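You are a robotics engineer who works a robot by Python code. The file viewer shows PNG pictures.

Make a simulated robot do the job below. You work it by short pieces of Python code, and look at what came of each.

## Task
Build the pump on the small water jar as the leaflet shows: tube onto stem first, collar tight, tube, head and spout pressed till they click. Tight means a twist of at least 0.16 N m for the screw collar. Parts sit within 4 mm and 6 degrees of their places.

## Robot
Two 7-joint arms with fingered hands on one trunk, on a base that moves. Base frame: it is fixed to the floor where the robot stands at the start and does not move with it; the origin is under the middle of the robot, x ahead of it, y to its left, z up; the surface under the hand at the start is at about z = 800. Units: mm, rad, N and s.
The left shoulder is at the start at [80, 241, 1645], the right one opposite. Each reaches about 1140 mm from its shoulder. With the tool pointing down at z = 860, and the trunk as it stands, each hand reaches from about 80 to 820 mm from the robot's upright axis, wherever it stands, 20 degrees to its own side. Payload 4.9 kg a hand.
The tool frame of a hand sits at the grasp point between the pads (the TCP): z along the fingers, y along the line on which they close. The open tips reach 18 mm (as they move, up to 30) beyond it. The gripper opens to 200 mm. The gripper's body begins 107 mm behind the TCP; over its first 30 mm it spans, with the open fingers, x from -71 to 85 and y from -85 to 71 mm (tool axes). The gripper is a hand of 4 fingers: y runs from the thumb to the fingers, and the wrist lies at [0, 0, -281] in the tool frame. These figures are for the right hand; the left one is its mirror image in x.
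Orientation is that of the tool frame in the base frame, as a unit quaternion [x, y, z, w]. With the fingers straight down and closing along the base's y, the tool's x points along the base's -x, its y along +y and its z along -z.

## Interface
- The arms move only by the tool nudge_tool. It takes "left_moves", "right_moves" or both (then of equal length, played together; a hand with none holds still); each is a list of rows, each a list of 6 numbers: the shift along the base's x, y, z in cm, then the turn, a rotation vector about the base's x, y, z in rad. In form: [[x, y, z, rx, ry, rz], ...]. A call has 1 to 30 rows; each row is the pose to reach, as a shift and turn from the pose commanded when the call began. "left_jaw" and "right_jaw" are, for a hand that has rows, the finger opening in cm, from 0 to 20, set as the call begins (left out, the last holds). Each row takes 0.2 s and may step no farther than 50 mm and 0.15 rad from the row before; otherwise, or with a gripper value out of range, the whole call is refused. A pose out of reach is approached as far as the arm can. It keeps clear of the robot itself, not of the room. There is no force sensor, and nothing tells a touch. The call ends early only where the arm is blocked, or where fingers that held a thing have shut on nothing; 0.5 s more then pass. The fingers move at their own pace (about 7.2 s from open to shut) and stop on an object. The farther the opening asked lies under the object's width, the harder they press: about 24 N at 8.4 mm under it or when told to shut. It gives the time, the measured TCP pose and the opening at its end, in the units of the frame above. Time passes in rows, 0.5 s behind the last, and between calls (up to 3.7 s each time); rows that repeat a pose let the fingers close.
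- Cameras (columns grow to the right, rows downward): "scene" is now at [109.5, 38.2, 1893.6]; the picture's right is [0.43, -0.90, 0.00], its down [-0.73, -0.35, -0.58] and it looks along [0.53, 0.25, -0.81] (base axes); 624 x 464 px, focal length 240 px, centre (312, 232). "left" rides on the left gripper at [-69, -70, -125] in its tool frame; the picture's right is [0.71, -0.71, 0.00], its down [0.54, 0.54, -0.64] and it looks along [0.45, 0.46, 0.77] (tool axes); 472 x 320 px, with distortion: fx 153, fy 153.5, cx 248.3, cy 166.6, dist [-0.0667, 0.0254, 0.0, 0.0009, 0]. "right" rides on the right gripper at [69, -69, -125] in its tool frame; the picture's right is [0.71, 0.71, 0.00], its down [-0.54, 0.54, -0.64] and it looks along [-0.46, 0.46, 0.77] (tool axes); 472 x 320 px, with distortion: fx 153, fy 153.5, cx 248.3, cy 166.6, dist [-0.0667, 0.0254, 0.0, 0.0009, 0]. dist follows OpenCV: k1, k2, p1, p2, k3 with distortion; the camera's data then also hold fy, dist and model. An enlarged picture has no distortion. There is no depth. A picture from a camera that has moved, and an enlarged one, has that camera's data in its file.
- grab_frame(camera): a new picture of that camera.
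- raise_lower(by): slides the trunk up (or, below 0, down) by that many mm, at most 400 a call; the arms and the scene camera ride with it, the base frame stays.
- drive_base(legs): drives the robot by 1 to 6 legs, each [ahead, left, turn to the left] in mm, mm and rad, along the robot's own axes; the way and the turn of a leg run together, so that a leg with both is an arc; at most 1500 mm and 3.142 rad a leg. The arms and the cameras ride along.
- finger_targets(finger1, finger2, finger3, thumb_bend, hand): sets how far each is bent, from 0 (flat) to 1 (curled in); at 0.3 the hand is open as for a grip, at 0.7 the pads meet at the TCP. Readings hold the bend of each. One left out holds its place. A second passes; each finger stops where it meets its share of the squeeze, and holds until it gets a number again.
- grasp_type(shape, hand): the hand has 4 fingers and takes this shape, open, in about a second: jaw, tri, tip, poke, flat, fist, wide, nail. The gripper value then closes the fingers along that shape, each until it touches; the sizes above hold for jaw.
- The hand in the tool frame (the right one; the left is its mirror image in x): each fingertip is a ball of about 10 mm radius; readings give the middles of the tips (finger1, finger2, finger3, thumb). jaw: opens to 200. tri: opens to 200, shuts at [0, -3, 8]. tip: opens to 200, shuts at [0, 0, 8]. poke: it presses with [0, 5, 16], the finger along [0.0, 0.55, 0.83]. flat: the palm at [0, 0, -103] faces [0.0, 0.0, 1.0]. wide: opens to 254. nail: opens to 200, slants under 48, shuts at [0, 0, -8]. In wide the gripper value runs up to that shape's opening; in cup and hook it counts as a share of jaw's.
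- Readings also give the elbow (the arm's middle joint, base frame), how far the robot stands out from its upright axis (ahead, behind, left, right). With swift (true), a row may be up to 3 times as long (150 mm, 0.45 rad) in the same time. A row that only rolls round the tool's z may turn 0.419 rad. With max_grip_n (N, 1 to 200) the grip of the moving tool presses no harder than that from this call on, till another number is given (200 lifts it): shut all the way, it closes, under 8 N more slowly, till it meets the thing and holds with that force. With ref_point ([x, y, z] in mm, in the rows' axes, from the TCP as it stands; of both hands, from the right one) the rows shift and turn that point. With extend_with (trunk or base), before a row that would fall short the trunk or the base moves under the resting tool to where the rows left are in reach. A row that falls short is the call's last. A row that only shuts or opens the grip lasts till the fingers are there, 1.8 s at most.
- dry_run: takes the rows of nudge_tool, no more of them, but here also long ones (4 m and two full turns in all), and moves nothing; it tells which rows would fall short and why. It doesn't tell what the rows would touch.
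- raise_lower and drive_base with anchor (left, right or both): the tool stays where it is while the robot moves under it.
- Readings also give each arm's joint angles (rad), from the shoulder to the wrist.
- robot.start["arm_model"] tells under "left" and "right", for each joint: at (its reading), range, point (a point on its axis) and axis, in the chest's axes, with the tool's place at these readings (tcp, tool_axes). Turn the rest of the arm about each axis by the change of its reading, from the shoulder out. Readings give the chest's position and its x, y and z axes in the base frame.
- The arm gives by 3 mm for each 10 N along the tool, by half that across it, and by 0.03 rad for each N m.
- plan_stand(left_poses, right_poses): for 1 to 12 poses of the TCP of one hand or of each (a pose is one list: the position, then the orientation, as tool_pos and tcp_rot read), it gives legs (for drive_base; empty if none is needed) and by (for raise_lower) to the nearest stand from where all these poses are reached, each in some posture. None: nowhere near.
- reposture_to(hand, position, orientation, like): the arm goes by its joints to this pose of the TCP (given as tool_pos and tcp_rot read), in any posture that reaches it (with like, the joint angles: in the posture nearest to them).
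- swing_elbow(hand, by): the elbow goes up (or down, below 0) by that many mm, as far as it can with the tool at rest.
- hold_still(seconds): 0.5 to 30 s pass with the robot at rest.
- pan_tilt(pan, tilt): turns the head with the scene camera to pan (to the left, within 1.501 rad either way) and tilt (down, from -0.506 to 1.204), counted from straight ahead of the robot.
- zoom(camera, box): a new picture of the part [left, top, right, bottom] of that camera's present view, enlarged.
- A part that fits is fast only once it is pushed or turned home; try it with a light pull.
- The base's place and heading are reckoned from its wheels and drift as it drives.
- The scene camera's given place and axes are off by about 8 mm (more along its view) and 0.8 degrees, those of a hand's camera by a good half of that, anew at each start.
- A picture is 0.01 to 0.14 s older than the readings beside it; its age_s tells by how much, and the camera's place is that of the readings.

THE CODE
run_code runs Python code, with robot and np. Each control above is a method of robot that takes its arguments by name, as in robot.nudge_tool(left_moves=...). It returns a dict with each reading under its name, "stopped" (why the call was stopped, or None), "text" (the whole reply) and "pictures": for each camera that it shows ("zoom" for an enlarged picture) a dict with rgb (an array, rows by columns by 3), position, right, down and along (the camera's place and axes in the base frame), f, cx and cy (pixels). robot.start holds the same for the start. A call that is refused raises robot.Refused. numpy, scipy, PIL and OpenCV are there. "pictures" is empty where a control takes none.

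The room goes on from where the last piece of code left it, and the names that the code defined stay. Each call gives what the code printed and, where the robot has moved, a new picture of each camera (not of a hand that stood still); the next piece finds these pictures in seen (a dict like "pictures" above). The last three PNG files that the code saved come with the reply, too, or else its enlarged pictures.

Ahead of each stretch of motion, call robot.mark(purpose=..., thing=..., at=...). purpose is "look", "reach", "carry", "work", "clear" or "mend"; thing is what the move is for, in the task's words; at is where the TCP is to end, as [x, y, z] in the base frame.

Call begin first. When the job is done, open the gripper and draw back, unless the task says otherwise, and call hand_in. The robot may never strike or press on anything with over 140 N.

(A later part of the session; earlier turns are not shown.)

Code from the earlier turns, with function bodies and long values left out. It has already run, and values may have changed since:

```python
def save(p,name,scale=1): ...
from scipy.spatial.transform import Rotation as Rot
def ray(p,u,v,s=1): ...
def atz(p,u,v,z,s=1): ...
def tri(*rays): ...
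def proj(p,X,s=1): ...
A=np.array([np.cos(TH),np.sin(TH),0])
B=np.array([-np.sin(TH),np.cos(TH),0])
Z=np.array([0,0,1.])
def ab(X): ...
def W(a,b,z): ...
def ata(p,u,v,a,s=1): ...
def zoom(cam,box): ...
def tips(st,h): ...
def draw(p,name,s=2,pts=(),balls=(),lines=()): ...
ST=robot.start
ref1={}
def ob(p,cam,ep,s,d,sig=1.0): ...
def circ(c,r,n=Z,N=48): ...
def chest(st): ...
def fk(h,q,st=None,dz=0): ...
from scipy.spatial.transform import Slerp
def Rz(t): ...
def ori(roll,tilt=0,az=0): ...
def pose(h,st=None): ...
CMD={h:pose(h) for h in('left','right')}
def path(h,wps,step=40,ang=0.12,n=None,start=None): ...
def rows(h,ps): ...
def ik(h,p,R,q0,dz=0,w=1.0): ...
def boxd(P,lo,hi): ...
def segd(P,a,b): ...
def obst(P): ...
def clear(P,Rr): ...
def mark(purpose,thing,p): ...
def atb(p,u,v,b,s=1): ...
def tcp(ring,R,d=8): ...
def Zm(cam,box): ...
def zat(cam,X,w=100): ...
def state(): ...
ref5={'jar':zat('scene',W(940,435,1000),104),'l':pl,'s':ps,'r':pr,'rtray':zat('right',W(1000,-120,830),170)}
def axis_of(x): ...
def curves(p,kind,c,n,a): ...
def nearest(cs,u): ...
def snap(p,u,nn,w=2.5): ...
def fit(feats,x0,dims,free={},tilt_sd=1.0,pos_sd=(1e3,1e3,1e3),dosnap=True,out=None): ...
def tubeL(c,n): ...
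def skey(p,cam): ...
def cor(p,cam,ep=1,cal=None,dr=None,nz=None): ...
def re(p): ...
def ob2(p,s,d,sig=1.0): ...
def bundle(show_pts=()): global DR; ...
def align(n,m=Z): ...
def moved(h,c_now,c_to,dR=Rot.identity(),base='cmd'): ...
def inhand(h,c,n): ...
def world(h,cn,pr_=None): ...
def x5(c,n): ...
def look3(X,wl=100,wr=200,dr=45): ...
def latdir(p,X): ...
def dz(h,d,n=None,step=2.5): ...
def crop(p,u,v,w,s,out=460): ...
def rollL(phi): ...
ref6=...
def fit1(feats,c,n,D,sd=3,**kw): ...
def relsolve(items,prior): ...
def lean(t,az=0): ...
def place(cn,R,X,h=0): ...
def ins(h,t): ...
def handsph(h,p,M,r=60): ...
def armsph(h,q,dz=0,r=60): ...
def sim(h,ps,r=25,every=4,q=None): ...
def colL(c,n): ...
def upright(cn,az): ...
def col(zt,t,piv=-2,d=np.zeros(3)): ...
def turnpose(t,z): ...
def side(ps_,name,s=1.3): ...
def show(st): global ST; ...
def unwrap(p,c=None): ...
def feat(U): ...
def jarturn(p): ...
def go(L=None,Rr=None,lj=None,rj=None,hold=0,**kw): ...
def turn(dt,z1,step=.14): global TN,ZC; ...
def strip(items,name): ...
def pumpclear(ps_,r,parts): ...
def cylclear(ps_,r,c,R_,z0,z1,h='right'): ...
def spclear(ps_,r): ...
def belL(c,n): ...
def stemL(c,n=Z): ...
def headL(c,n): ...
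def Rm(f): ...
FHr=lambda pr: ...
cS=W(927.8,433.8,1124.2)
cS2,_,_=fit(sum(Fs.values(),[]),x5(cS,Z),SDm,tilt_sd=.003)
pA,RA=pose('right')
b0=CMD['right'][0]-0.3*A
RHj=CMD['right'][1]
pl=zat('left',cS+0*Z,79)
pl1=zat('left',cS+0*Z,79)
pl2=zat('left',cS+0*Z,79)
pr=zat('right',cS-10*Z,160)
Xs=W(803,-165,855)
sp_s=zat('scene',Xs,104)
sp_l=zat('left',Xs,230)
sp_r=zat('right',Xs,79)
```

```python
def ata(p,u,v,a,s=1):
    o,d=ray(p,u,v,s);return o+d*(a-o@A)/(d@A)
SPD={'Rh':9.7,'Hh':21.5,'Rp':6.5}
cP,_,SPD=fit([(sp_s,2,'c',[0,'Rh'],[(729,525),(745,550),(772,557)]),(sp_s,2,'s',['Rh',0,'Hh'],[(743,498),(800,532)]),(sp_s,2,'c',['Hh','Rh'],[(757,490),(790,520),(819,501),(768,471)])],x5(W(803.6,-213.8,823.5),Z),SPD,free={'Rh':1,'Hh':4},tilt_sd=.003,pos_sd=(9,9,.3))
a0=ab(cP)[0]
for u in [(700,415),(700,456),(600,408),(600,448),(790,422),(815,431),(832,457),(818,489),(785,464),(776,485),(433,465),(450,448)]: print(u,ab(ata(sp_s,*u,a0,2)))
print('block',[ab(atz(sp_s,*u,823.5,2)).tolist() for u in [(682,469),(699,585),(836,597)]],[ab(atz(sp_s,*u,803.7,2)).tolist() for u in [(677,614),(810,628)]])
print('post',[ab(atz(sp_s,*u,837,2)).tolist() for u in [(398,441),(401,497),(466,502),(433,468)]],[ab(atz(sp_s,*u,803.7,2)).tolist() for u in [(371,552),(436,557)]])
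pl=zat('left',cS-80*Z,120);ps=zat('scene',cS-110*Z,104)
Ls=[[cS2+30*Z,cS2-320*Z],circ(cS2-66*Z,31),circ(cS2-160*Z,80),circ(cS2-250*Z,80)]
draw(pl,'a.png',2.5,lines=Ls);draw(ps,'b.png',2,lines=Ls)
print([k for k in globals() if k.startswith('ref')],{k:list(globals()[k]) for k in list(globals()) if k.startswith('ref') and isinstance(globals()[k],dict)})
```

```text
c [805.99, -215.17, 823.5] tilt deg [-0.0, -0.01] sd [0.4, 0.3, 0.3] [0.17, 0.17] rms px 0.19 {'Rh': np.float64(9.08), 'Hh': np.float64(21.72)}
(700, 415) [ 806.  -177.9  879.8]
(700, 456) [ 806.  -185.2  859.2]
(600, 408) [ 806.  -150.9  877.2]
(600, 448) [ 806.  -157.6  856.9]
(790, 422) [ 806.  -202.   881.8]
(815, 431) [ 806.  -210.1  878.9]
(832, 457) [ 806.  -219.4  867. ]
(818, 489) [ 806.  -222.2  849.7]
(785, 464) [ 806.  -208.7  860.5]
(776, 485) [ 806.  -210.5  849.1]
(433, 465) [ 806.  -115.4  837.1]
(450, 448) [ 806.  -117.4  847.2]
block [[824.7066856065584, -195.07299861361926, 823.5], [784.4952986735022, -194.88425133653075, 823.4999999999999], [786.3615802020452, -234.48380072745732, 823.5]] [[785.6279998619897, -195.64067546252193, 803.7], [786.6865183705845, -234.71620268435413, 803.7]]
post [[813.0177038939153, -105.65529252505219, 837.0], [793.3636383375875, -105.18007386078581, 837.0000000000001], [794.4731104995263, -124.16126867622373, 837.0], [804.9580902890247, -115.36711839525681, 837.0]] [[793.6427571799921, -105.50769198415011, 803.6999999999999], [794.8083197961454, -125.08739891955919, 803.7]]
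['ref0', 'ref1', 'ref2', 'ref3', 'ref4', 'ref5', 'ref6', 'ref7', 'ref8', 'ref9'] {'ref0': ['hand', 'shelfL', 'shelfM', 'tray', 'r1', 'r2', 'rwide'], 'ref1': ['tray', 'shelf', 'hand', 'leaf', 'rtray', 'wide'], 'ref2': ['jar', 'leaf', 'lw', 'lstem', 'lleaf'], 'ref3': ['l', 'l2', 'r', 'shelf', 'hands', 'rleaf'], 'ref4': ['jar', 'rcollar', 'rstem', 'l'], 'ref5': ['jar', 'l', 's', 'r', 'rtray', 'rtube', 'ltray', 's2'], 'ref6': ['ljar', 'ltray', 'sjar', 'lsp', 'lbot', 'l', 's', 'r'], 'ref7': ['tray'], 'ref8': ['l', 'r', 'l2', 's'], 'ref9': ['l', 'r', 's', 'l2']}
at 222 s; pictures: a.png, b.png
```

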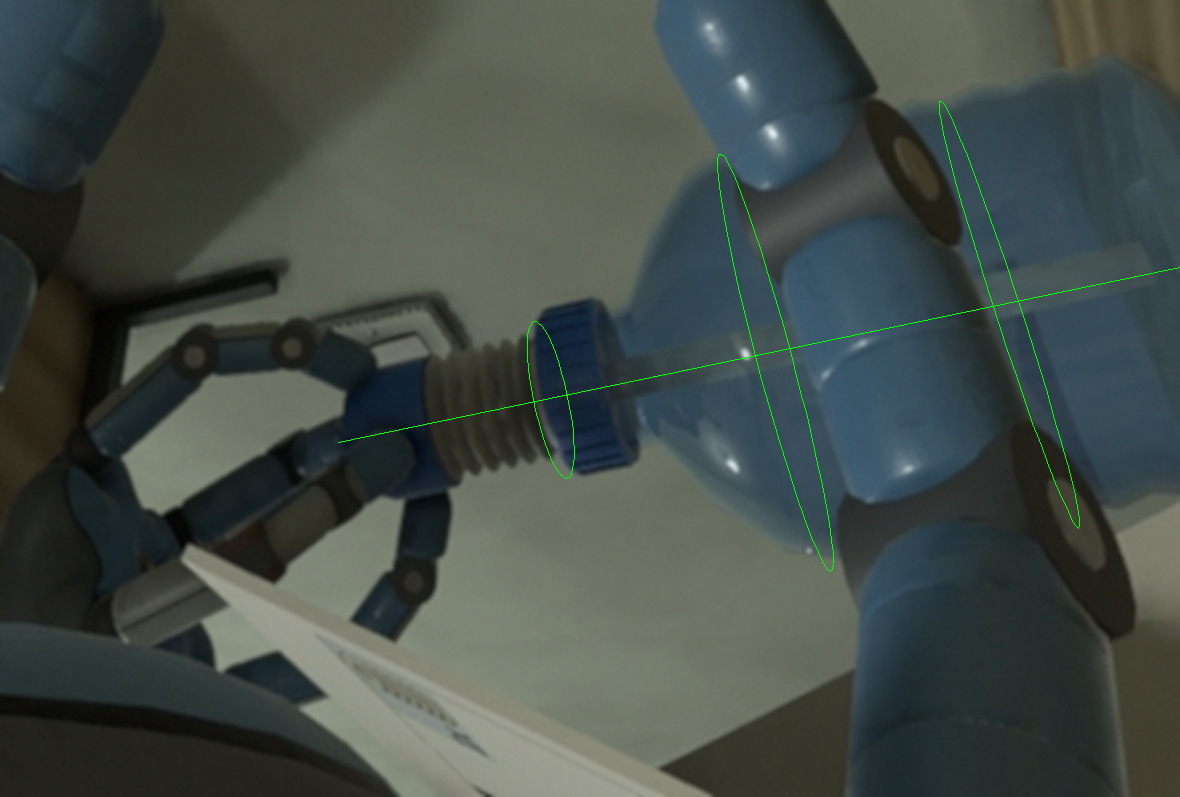

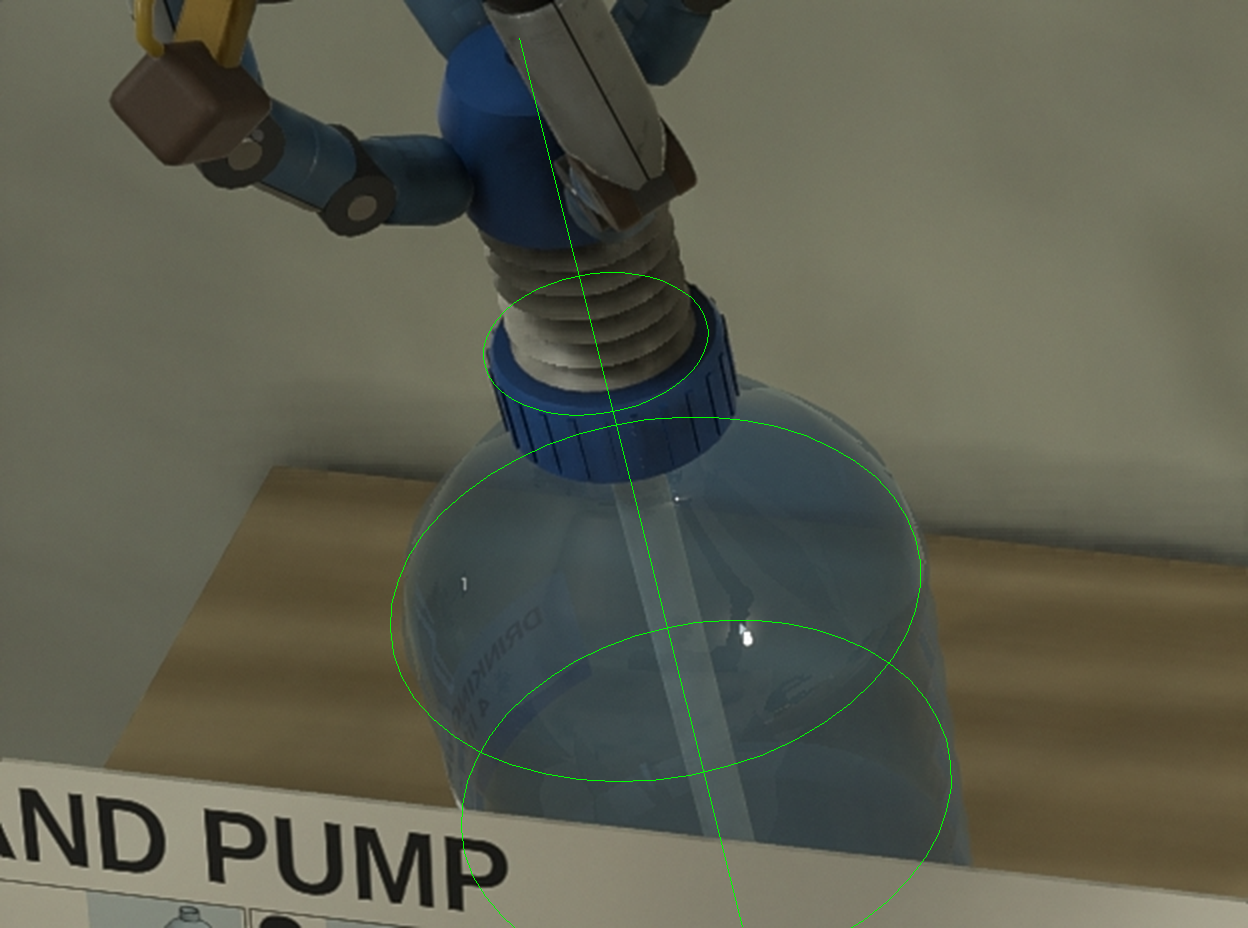

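```python
cP=W(805,-214.6,823.5)
prof=np.array([(0,22),(0,34),(3.5,43),(12,48),(34,46),(61,43.5),(85,41),(96,35),(99,25),(99.5,18)])
def dens(P,k=6): P=np.array(P,float);t=np.linspace(0,len(P)-1,k*(len(P)-1)+1);return np.stack([np.interp(t,range(len(P)),P[:,i]) for i in range(P.shape[1])],1)
def pipe(c,n=Z,e=B): q=dens(prof);return c+q[:,:1]*e+q[:,1:]*n
def fingers(p,R,r):
    P,rr=handsph('right',p,R.as_matrix(),r);return [dens(P[5*i:5*i+5]) for i in range(4)]
for t in (24,28):
  for az in (-9,5,20):
    row=[]
    for dr in (0,-5,-10,-15,-20,-25):
        R=ori(az-45+dr,t,az);g=tcp(cP+17.5*Z,R)
        cl=[np.linalg.norm(f[:-4,None]-pipe(cP)[None,10:],axis=2).min()-6.2-12 for f in fingers(g,R,19)]
        row.append('%d:%s'%(dr,np.round(cl).astype(int).tolist()))
    Rj=Rz(np.radians(9))*R;P,rr=handsph('right',tcp(W(931,432,1149+24+17.5),Rj),Rj.as_matrix(),19)
    print(t,az,*row,'shelf',clear(P,rr)['shelf'])
draw(ref1['rtray'],'a.png',2,lines=[pipe(cP),circ(cP+22*Z,9.3)]);draw(ref6['lsp'],'b.png',2,lines=[pipe(cP),circ(cP+22*Z,9.3)]);draw(ref5['rtray'],'c.png',2,lines=[pipe(cP),circ(cP+22*Z,9.3)])
```

```text
24 -9 0:[16, 2, 10, 21] -5:[14, 4, 11, 22] -10:[11, 5, 12, 22] -15:[8, 5, 12, 22] -20:[5, 5, 13, 22] -25:[1, 5, 14, 22] shelf 16
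24 5 0:[19, -4, 10, 22] -5:[18, -2, 11, 22] -10:[17, 0, 12, 22] -15:[14, 2, 12, 22] -20:[12, 3, 13, 23] -25:[9, 4, 14, 23] shelf 15
24 20 0:[20, -12, 10, 22] -5:[19, -9, 10, 22] -10:[18, -7, 11, 23] -15:[18, -4, 12, 23] -20:[17, -2, 13, 23] -25:[15, 0, 14, 23] shelf 8
28 -9 0:[18, 0, 9, 22] -5:[16, 2, 10, 23] -10:[13, 3, 11, 23] -15:[10, 3, 12, 23] -20:[7, 3, 13, 23] -25:[3, 4, 14, 23] shelf 24
28 5 0:[20, -6, 9, 23] -5:[19, -4, 10, 23] -10:[18, -2, 11, 23] -15:[16, 0, 12, 23] -20:[13, 1, 13, 24] -25:[11, 2, 14, 24] shelf 23
28 20 0:[21, -14, 9, 23] -5:[20, -11, 10, 23] -10:[19, -8, 11, 24] -15:[18, -6, 12, 24] -20:[18, -4, 13, 24] -25:[16, -2, 14, 24] shelf 21
at 222 s; pictures: a.png, b.png, c.png
```

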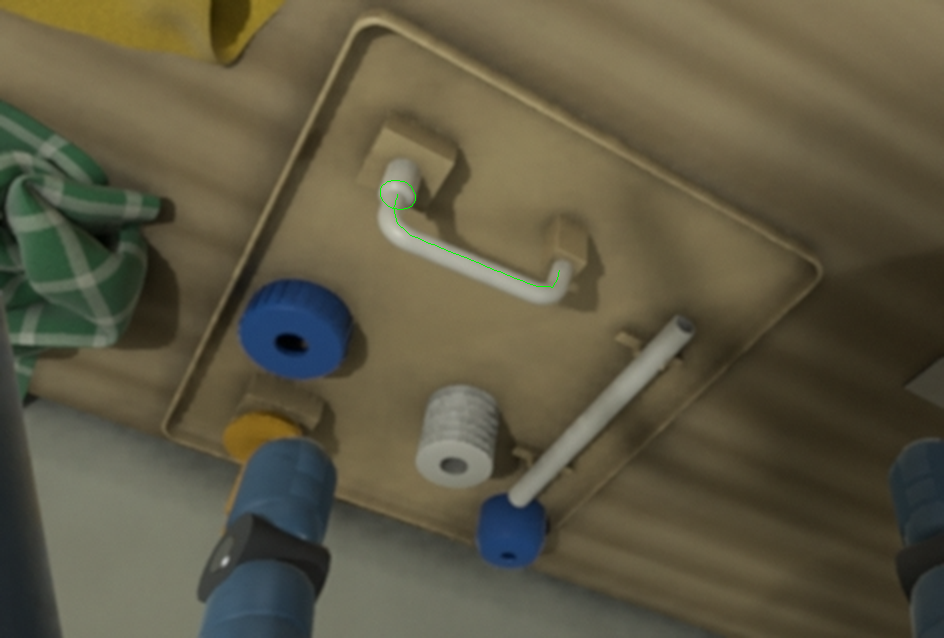

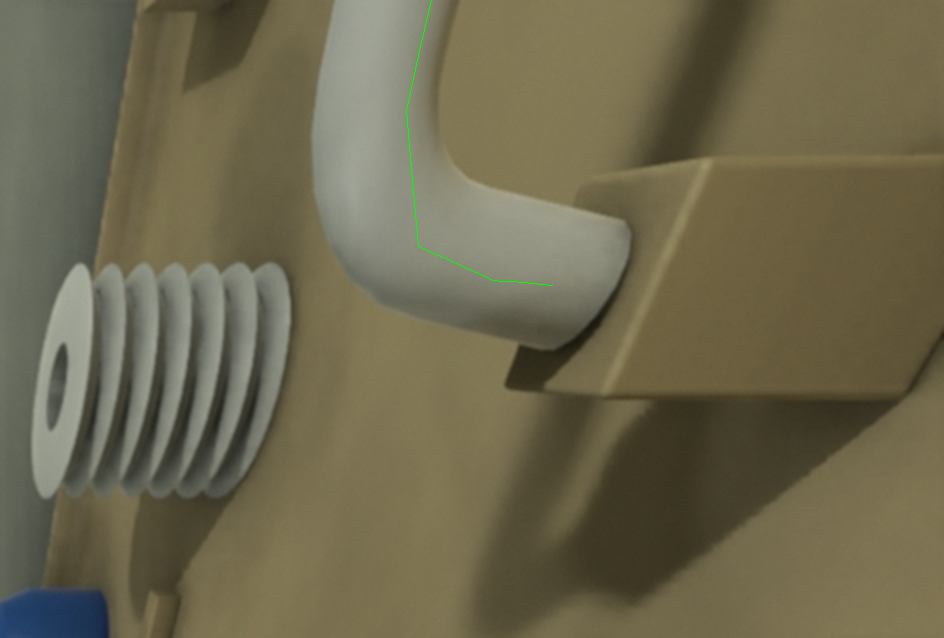

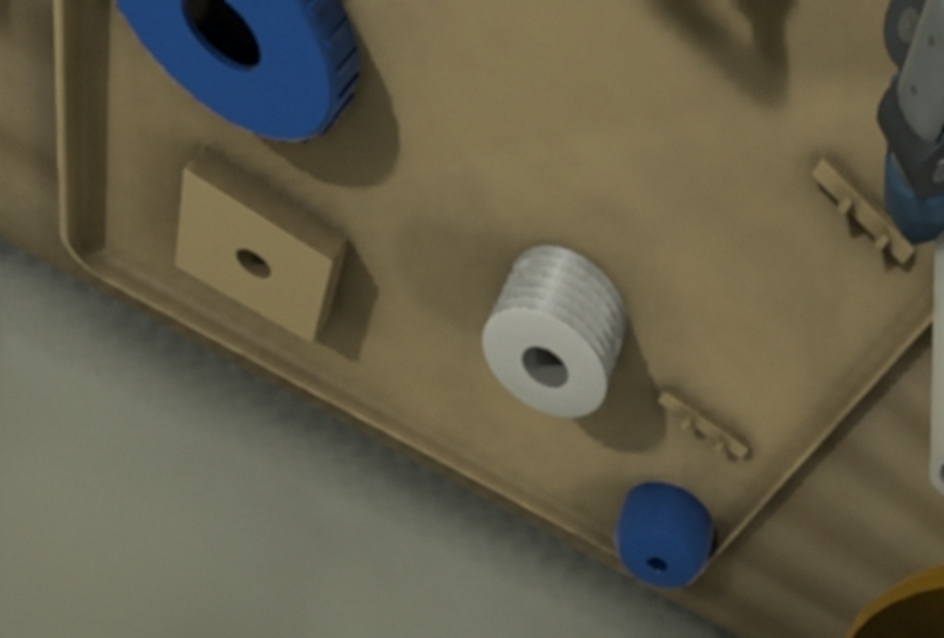

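```python
prof=np.array([(0,22),(0,40),(3.5,48),(12,52),(34,50),(61,47),(85,44.5),(94,39),(97.5,28),(100,17)]);cP=W(804.3,-214.3,823.5)
for az in (-9,-15,-21,-27):
    row=[]
    for dr in (5,0,-5,-10):
        R=ori(az-45+dr,27,az);g=tcp(cP+18*Z,R)
        cl=[np.linalg.norm(f[:-4,None]-pipe(cP)[None,7:],axis=2).min()-6.2-12 for f in fingers(g,R,19)]
        row.append('%d:%s'%(dr,np.round(cl).astype(int).tolist()))
    R=ori(az-45,27,az);Rj=Rz(np.radians(9))*ori(az-45,24,az);P,rr=handsph('right',tcp(W(931,432,1149+22+18),Rj),Rj.as_matrix(),19)
    print(az,*row,'shelf',clear(P,rr)['shelf'])
    p0=CMD['right'][0];g=tcp(cP+18*Z,R)
    def Rm(f): return Slerp([0,1],Rot.concatenate([RHj,R]))(f)
    P1=[(p0+10*Z,RHj)]+path('right',[(p0+28*Z-2*A,RHj),(p0+40*Z-10*A-12*B,RHj),(p0+42*Z-24*A-70*B,RHj),(W(870,180,1150),Rm(.3)),(W(840,-80,1090),Rm(.75)),(g+150*Z+8*A+10*B,Rm(.98)),(g+80*Z,R)],step=42,start=(p0+10*Z,RHj))+[(g+68*Z,R),(g+64*Z,R)]
    q=sim('right',P1+[(g+30*Z,R),(g,R)],r=36,every=100)
print(pumpclear(P1,43.5,[(25.5,1058,1108),(27,1108,1136),(23,1136,1148),(80,800,1010)]))
```

```text
-9 5:[22, -2, 7, 21] 0:[20, 0, 8, 22] -5:[18, 2, 9, 22] -10:[15, 3, 10, 22] shelf 18
23 [1.48, 1.5, -2.17, 2.31, 0.57, -1.12, 0.73] shelf 335
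min {'shelf': 27, 'wall': 172, 'table': 17, 'leaf': 91, 'jar': 88, 'other': 38, 'ik': 0}
-15 5:[20, 1, 7, 21] 0:[18, 3, 8, 22] -5:[15, 4, 9, 22] -10:[11, 5, 10, 22] shelf 17
23 [1.43, 1.52, -2.19, 2.31, 0.57, -1.17, 0.88] shelf 327
min {'shelf': 27, 'wall': 172, 'table': 17, 'leaf': 92, 'jar': 88, 'other': 31, 'ik': 0}
-21 5:[17, 4, 7, 21] 0:[14, 5, 8, 22] -5:[11, 6, 9, 22] -10:[7, 6, 10, 22] shelf 17
23 [1.38, 1.54, -2.19, 2.31, 0.59, -1.22, 1.02] shelf 309
min {'shelf': 27, 'wall': 172, 'table': 17, 'leaf': 93, 'jar': 88, 'other': 25, 'ik': 0}
-27 5:[14, 6, 7, 21] 0:[10, 7, 8, 22] -5:[7, 7, 9, 22] -10:[3, 6, 10, 22] shelf 14
23 [1.33, 1.55, -2.2, 2.3, 0.62, -1.27, 1.15] shelf 291
min {'shelf': 27, 'wall': 172, 'table': 17, 'leaf': 94, 'jar': 88, 'other': 20, 'ik': 0}
[6, 15, 23, 43, 75, 110, 147, 184, 213, 243, 275, 308, 340, 371, 402, 437, 470, 492, 502, 507, 507, 507]
at 222 s; pictures: none, as the robot has not moved
```

```python
az=-19;RP=ori(az-45,27,az);gP=tcp(cP+18.7*Z,RP);p0=CMD['right'][0]
def Rm(f): return Slerp([0,1],Rot.concatenate([RHj,RP]))(f)
p0=p0+1.5*Z+1*A
P1=[(p0+10*Z,RHj)]+path('right',[(p0+28*Z-2*A,RHj),(p0+39*Z-12*A-12*B,RHj),(p0+41*Z-26*A-70*B,RHj),(W(870,180,1150),Rm(.3)),(W(845,-80,1090),Rm(.75)),(gP+155*Z+12*A+8*B,Rm(.98)),(gP+88*Z,RP)],step=42,start=(p0+10*Z,RHj))+[(gP+72*Z,RP),(gP+66*Z,RP)]
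sim('right',P1,r=44,every=100)
t=robot.dry_run(right_moves=rows('right',P1+[(gP+30*Z,RP),(gP,RP)]))['text'];print(t[:300])
assert 'every row is in reach' in t
mark('clear','head',p0+39*Z-12*A-12*B)
go(Rr=[(p0,RHj)],rj=67,hold=4)
print(ST['right_fingertips'])
assert ST['right_opening']>64
mark('reach','spout',gP)
go(Rr=P1)
ps=zat('scene',cP+20*Z,104); pr=zat('right',cP+30*Z+20*B,200)
def hubL(c,n=Z): return [circ(c,9.3,n),circ(c+22*n,9.3,n)]
for p,nm in((ps,'a'),(pr,'c')): draw(p,nm+'.png',2,lines=hubL(cP)+[pipe(cP)],balls=[(t,10) for t in tips(ST,'right')])
```

```text
21 [1.42, 1.64, -2.08, 2.39, 0.73, -1.23, 0.96] shelf 280
min {'shelf': 26, 'wall': 167, 'table': 82, 'leaf': 89, 'jar': 90, 'other': 44, 'ik': 0}
every row is in reach
right fingertips at the last pose, as now bent (base frame): [[814.0, -25.0, 834.0], [854.0, -30.0, 855.0], [848.0, -75.0, 855.0], [807.0, -70.0, 834.0]]
t 222.8 stopped None | right [ 924.3  435.1 1139.9] open 68.5 q [-0.0, 1.81, -1.71, 1.3, 1.5, -1.47, 0.71] elb [ 748.4   26.7 1424.4] | left [733.  -21.3 947. ]
   right err [0.3 0.2 1.6] [0.8 3.3 1.9]
[[41.6, -0.3, 7.7], [-0.2, 43.3, 7.2], [-43.1, -0.3, 7.8], [-0.1, -42.9, 7.8]]
t 228.2 stopped None | right [ 799.1 -212.9  917. ] open 68.8 q [1.46, 1.58, -2.04, 2.4, 0.73, -1.27, 0.9] elb [ 498.1 -519.7 1313.1] | left [734.1 -22.5 945.9]
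   right err [-1.7  0.2  1.7] [4.7 6.7 2.2]
at 228 s; pictures: scene, right, a.png, c.png
```

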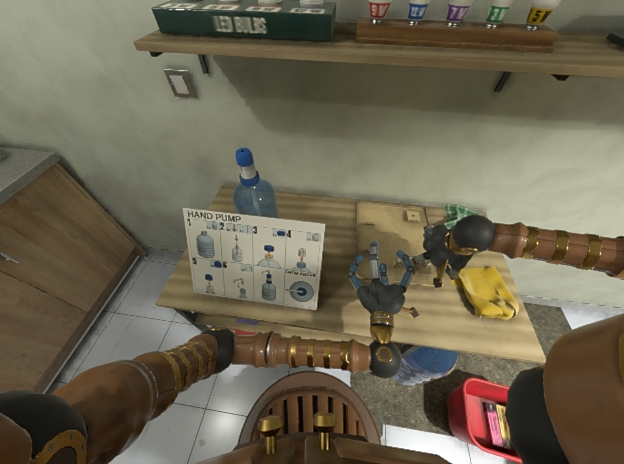

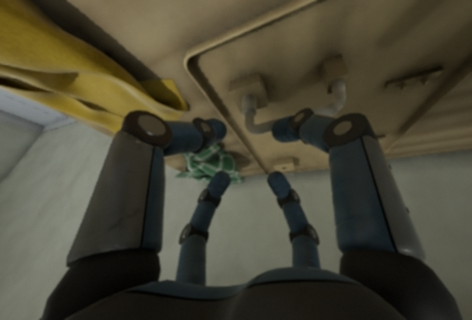

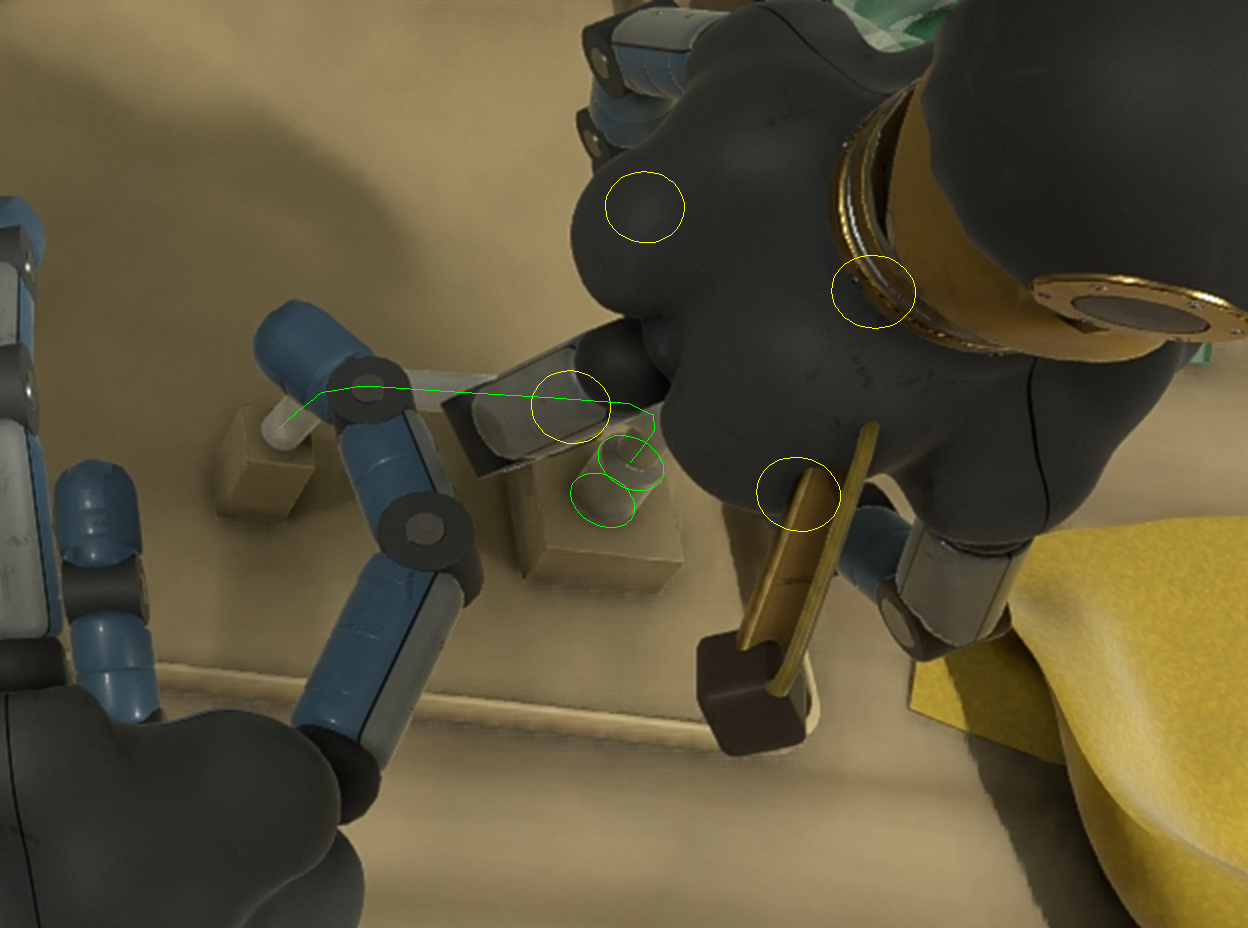

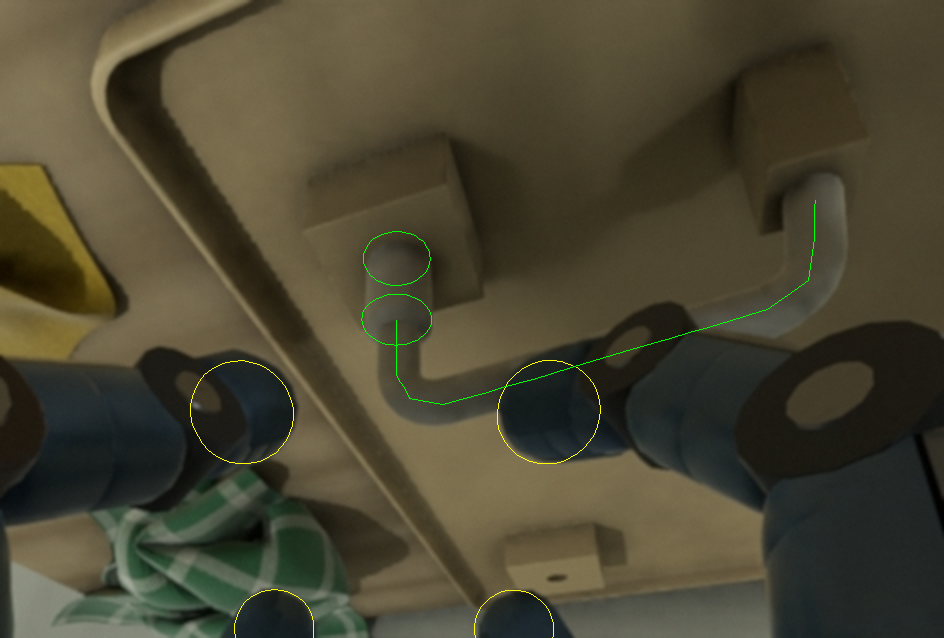

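```python
pr=zat('right',cP+22*Z+4*B,79)
im=pr.copy();im['rgb']=np.clip(pr['rgb'].astype(float)*2,0,255).astype('uint8')
draw(im,'c.png',2.5);draw(im,'b.png',1.5,lines=hubL(cP)+[pipe(cP)])
def spcl(p,R,r,c=None):
    c=cP if c is None else c;rr=dens(np.array([[14],[13],[14],[12],[10.5]]))[:,0]
    S=np.r_[pipe(c),[c+z*Z for z in range(0,23,3)]];sr=np.r_[[6.2]*len(pipe(c)),[9.3]*8]
    return [int((np.linalg.norm(f[:,None]-S[None],axis=2)-rr[:,None]-sr[None]).min()) for f in fingers(p,R,r)]
for d,a,r in ((66,0,43),(56,6,41),(44,11,38),(32,12,36),(21,10,35),(12,5,35),(7,1.5,35),(5,0,35),(3,0,28),(0,0,22)): print(d,a,r,spcl(gP+d*Z-a*A,RP,r))
```

```text
66 0 43 [9, 42, 50, 31]
56 6 41 [7, 29, 40, 31]
44 11 38 [8, 14, 28, 30]
32 12 36 [10, 3, 21, 28]
21 10 35 [14, 2, 15, 23]
12 5 35 [15, 8, 14, 17]
7 1.5 35 [13, 12, 15, 14]
5 0 35 [13, 14, 16, 13]
3 0 28 [6, 8, 8, 6]
0 0 22 [1, 1, 1, 1]
at 228 s; pictures: c.png, b.png
```

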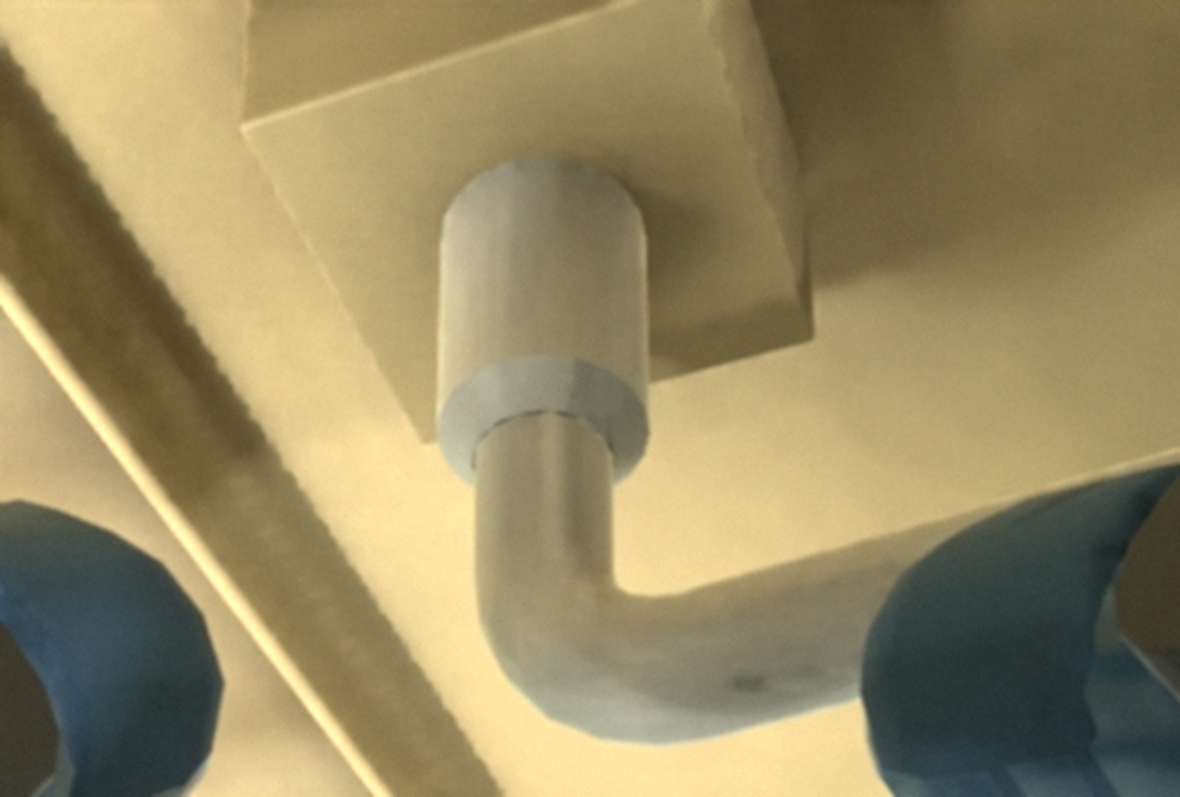

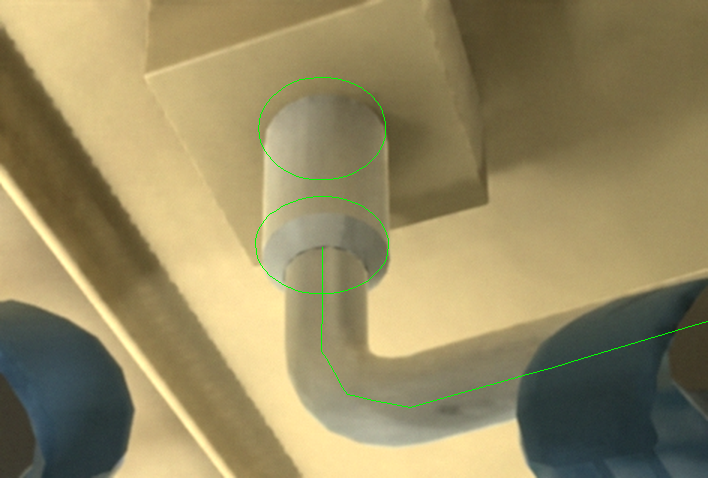

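```python
p,R=pose('right');raw=pr['raw']
print(np.round(R.inv().apply(np.array(raw['position'])-p),2).tolist(),[np.round(R.inv().apply(raw[k]),4).tolist() for k in('right','down','along')])
FP=[(sp_s,2,'c',[0,'Rh'],[(729,525),(745,550),(772,557)]),(sp_s,2,'s',['Rh',0,'Hh'],[(743,498),(800,532)]),(sp_s,2,'c',['Hh','Rh'],[(757,490),(790,520),(819,501)]),
 (pr,2.5,'c',[0,'Rh'],[(540,157),(470,180),(615,180)]),(pr,2.5,'s',['Rh',0,'Hh'],[(440,270),(438,380),(648,270),(650,380)]),(pr,2.5,'c',['Hh','Rh'],[(545,355),(480,371),(610,372),(455,466),(635,467)]),
 (pr,2.5,'c',['Hc','Rp'],[(545,411),(500,424),(590,424)]),(pr,2.5,'s',['Rp','Hc',40],[(476,500),(476,560),(613,500),(613,560)])]
c,_,SPD=fit(FP,x5(cP,Z),{'Rh':9.1,'Hh':21.7,'Hc':25,'Rp':6},free={'Rh':.5,'Hh':2,'Hc':3,'Rp':.5},tilt_sd=.003,pos_sd=(3,3,2))
print('block corners',[(ab(tri(ray(sp_s,*u,2),ray(pr,*v,2.5))[0]).tolist()) for u,v in(((836,597),(243,126)),((682,469),(814,339)))],[ab(atz(pr,*v,823.5,2.5)).tolist() for v in((243,126),(814,339),(424,443))])
full=zat('right',cP+60*Z,300);draw(full,'a.png',2.5,balls=[(t,10) for t in tips(ST,'right')],lines=hubL(c)+[pipe(c)])
```

```text
[69.41, -68.87, -124.53] [[0.7076, 0.7066, 0.0002], [-0.5408, 0.5417, -0.6435], [-0.4548, 0.4551, 0.7655]]
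c [804.19, -213.72, 826.6] tilt deg [0.04, 0.02] sd [0.7, 0.26, 0.82] [0.17, 0.15] rms px 0.44 {'Rh': np.float64(8.83), 'Hh': np.float64(21.57), 'Hc': np.float64(24.13), 'Rp': np.float64(5.6)}
block corners [[783.5271412820897, -232.34654266844643, 828.3049528028297], [822.5280297521957, -193.6645291676739, 826.7814793055118]] [[787.341788078301, -234.58797193244766, 823.5], [825.8621542678973, -194.22640184812147, 823.5], [826.848886041586, -233.75491917066412, 823.5]]
at 228 s; pictures: a.png
```

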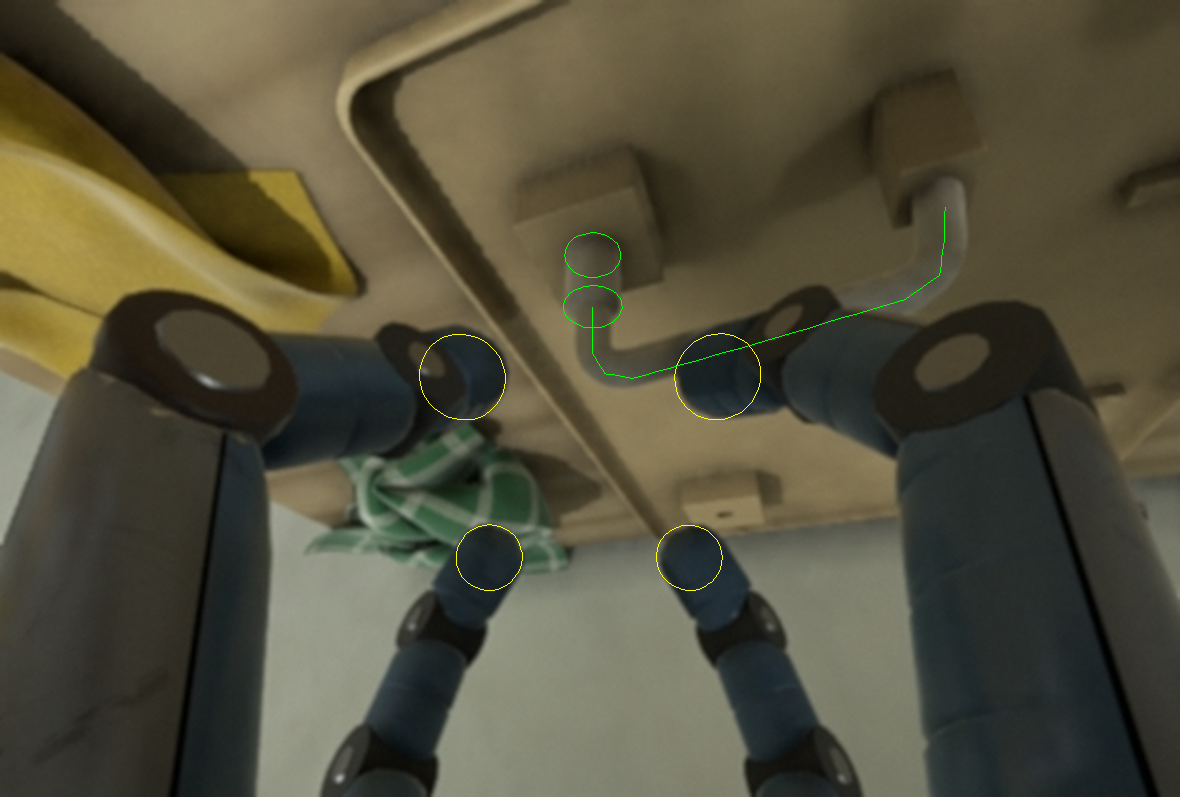

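```python
cP=W(805.6,-214.3,824.5);prof=np.array([(0,22),(0,38),(3.5,46),(12,49.5),(34,48),(61,45.5),(85,43),(94,37.5),(97.5,27),(100,16)]);gP=tcp(cP+18.3*Z,RP)
pr_a=pr;FPa=FP
P2=[]
for d,r in ((57,42),(46,40),(35,39),(25,39),(17,39),(12,39)):
    a=max(np.arange(0,14,.5),key=lambda a:min(spcl(gP+d*Z-a*A,RP,r))-0.01*abs(a-6));print(d,a,spcl(gP+d*Z-a*A,RP,r))
P2=[(gP+d*Z-a*A+0.8*A-1*Z,RP) for d,a in ((57,4),(46,7),(35,7.5),(25,6),(17,3),(13,1),(12,.5))]
print([min(spcl(p-0.8*A+1*Z,R,39)) for p,R in P2])
go(Rr=P2,rj=58)
print([ab(t) for t in tips(ST,'right')])
pr=zat('right',cP+25*Z,120);ps=zat('scene',cP+20*Z,104)
def bright(p,k=1.8): q=dict(p);q['rgb']=np.clip(p['rgb'].astype(float)*k,0,255).astype('uint8');return q
draw(bright(pr),'c.png',2.5);draw(bright(pr),'b.png',1.5,lines=hubL(cP)+[pipe(cP)],balls=[(t,10) for t in tips(ST,'right')])
```

```text
57 13.5 [15, 28, 42, 38]
46 13.0 [11, 17, 32, 34]
35 10.5 [9, 10, 25, 29]
25 6.0 [9, 10, 22, 23]
17 3.5 [13, 12, 20, 20]
12 2.0 [15, 14, 19, 18]
[6, 4, 6, 9, 12, 13, 14]
t 229.9 stopped None | right [ 800.6 -212.   863. ] open 58.7 q [1.44, 1.5, -2.13, 2.34, 0.62, -1.24, 0.91] elb [ 501.1 -510.4 1275. ] | left [734.1 -22.4 945.8]
   right err [-1.8  1.1  2.1] [3.1 7.9 1.8]
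[array([ 790.3, -180.1,  843.7]), array([ 836.1, -195.6,  867.2]), array([ 818.5, -246.1,  868.7]), array([ 772.9, -230.7,  844. ])]
at 230 s; pictures: scene, right, c.png, b.png
```

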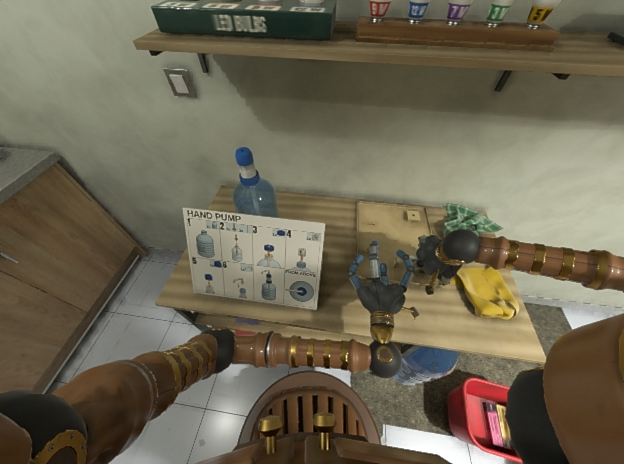

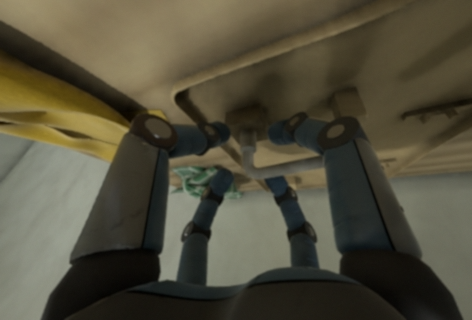

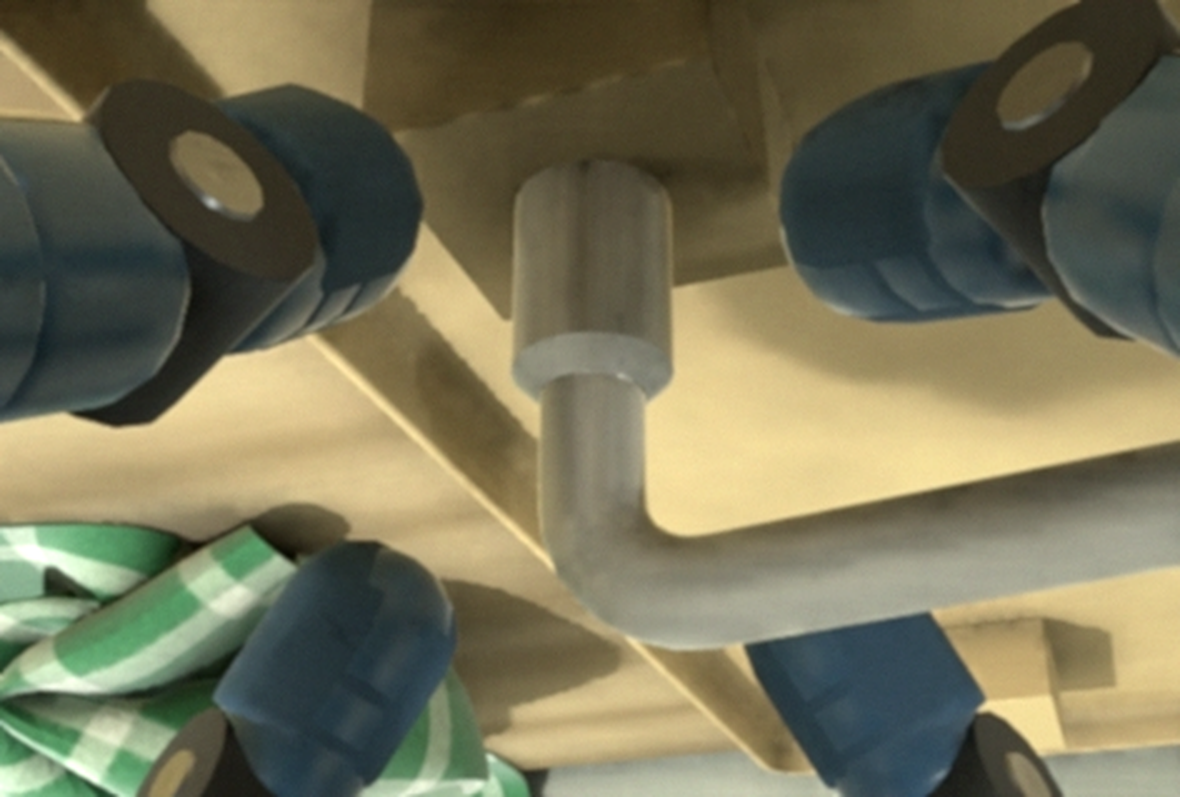

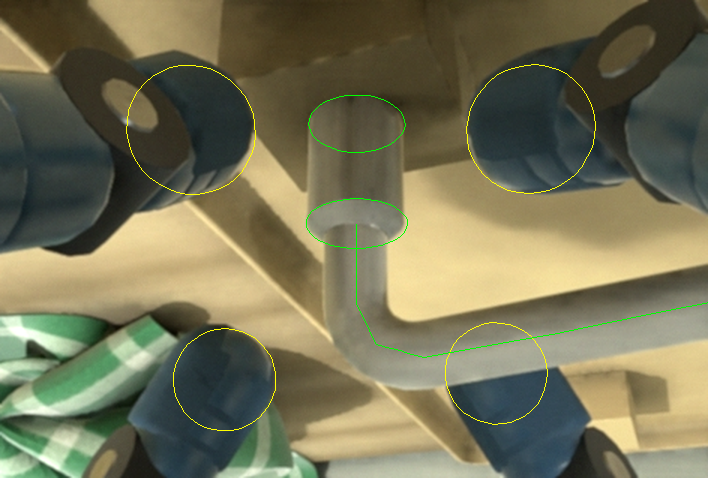

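```python
FP2=FPa+[(pr,2.5,'c',[0,'Rh'],[(592,159),(540,171),(645,173)]),(pr,2.5,'s',['Rh',0,'Hh'],[(513,240),(512,330),(672,240),(672,330)]),(pr,2.5,'c',['Hh','Rh'],[(592,332),(540,341),(645,341)]),(pr,2.5,'c',['Hc','Rp'],[(592,373)]),(pr,2.5,'s',['Rp','Hc',40],[(539,430),(539,490),(646,430),(646,490)])]
c,_,SPD=fit(FP2,x5(cP,Z),SPD,free={'Rh':.5,'Hh':2,'Hc':3,'Rp':.5},tilt_sd=.003,pos_sd=(2,2,2))
assert np.linalg.norm(c-cP)<2.5
cP=c;pr_b=pr;gP=tcp(cP+18*Z,RP);g=CMD['right'][0]+gP-pose('right')[0];print(ab(gP),ab(g))
go(Rr=[(g+d*Z,RP) for d in (11,8,5,3,1,0)],rj=28)
print([ab(t) for t in tips(ST,'right')],ab(pose('right')[0]-gP))
assert np.linalg.norm(pose('right')[0]-gP)<2.2
g=g-(pose('right')[0]-gP)*0.7
go(Rr=[(g,RP)],rj=5,hold=4)
print(ST['right_fingertips'],[ab(t) for t in tips(ST,'right')])
pr=zat('right',cP+25*Z+15*B,200)
draw(bright(pr),'c.png',2.5,lines=hubL(cP)+[pipe(cP)])
```

```text
c [805.92, -214.44, 824.37] tilt deg [-0.0, 0.03] sd [0.35, 0.13, 0.37] [0.17, 0.15] rms px 0.75 {'Rh': np.float64(8.91), 'Hh': np.float64(21.97), 'Hc': np.float64(24.79), 'Rp': np.float64(5.71)}
[ 802.5 -213.3  849.5] [ 804.3 -214.4  847.4]
t 231.6 stopped None | right [ 804.  -214.2  849.8] open 31.0 q [1.44, 1.48, -2.15, 2.31, 0.59, -1.23, 0.9] elb [ 500.3 -511.9 1261.8] | left [734.  -22.4 945.9]
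   right err [-0.3  0.2  2.4] [7.4 7.1 2.8]
[array([ 798.9, -201.7,  840.3]), array([ 817. , -206.8,  851.9]), array([ 811.3, -230.2,  851.4]), array([ 789.6, -223.5,  840.7])] [ 1.5 -0.9  0.3]
t 233.1 stopped None | right [ 803.6 -213.7  849.7] open 29.8 q [1.44, 1.48, -2.15, 2.31, 0.59, -1.23, 0.9] elb [ 504.2 -509.9 1262. ] | left [734.  -22.4 945.9]
   right err [0.3 0.  2.5] [5.1 6.8 0.5]
[[16.2, -0.4, 3.6], [1.0, 13.4, 3.0], [-16.0, -0.5, 2.1], [0.4, -17.3, 4.6]] [array([ 798.8, -200.2,  841.3]), array([ 815.6, -207.1,  851. ]), array([ 809.9, -228.2,  852.7]), array([ 791., -222.,  840.])]
at 233 s; pictures: scene, right, c.png
```

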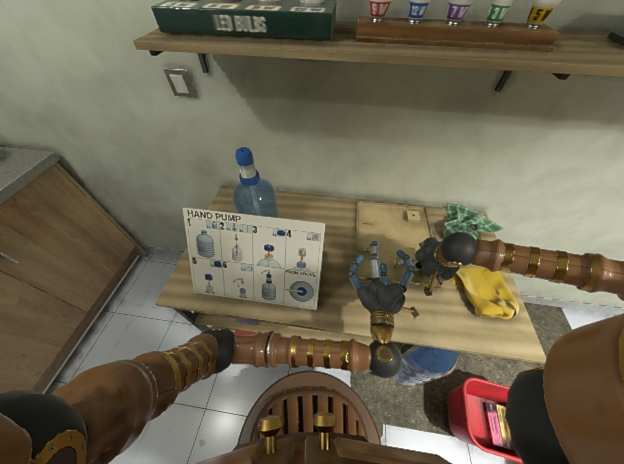

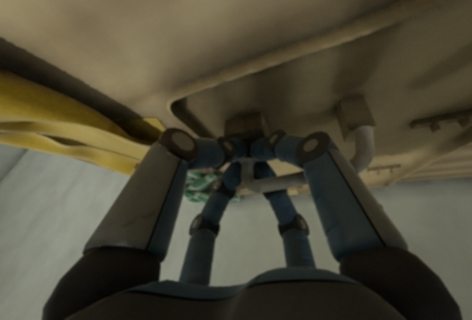

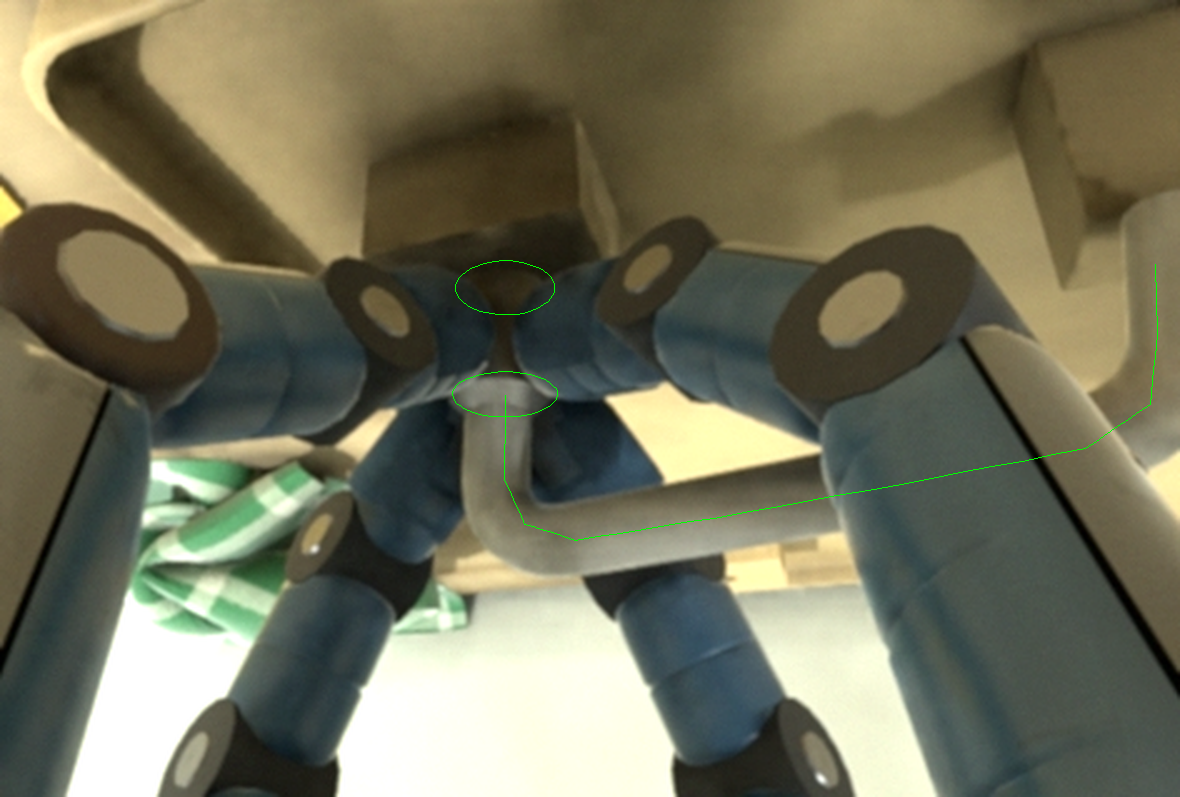

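```python
cnP=inhand('right',cP,Z);eP=pose('right')[1].inv().apply(B)
mark('carry','spout',W(928,432,1175))
go(Rr=[(g+d*Z,RP) for d in (3,7,12,18,26,38,52)])
print(ST['right_fingertips'])
c,n=world('right',cnP);e=pose('right')[1].apply(eP)
pr=zat('right',c+15*Z+25*B,200);pr2=zat('right',c+12*Z,100);ps=zat('scene',c+40*B,104)
draw(bright(pr),'c.png',2.5,lines=hubL(c,n)+[pipe(c,n,e)]);draw(bright(pr2),'b.png',2.5);draw(ps,'a.png',1.5,lines=hubL(c,n)+[pipe(c,n,e)])
```

```text
t 235.0 stopped None | right [ 803.8 -213.7  900.7] open 29.2 q [1.45, 1.56, -2.06, 2.38, 0.7, -1.26, 0.89] elb [ 504.2 -513.3 1302.8] | left [734.1 -22.4 945.9]
   right err [ 0.5 -0.   1.5] [5.1 6.8 0.5]
[[16.2, -0.4, 3.6], [-0.5, 14.1, 3.1], [-16.0, 0.1, 3.7], [-0.6, -17.8, 3.9]]
at 235 s; pictures: scene, right, c.png, b.png, a.png
```

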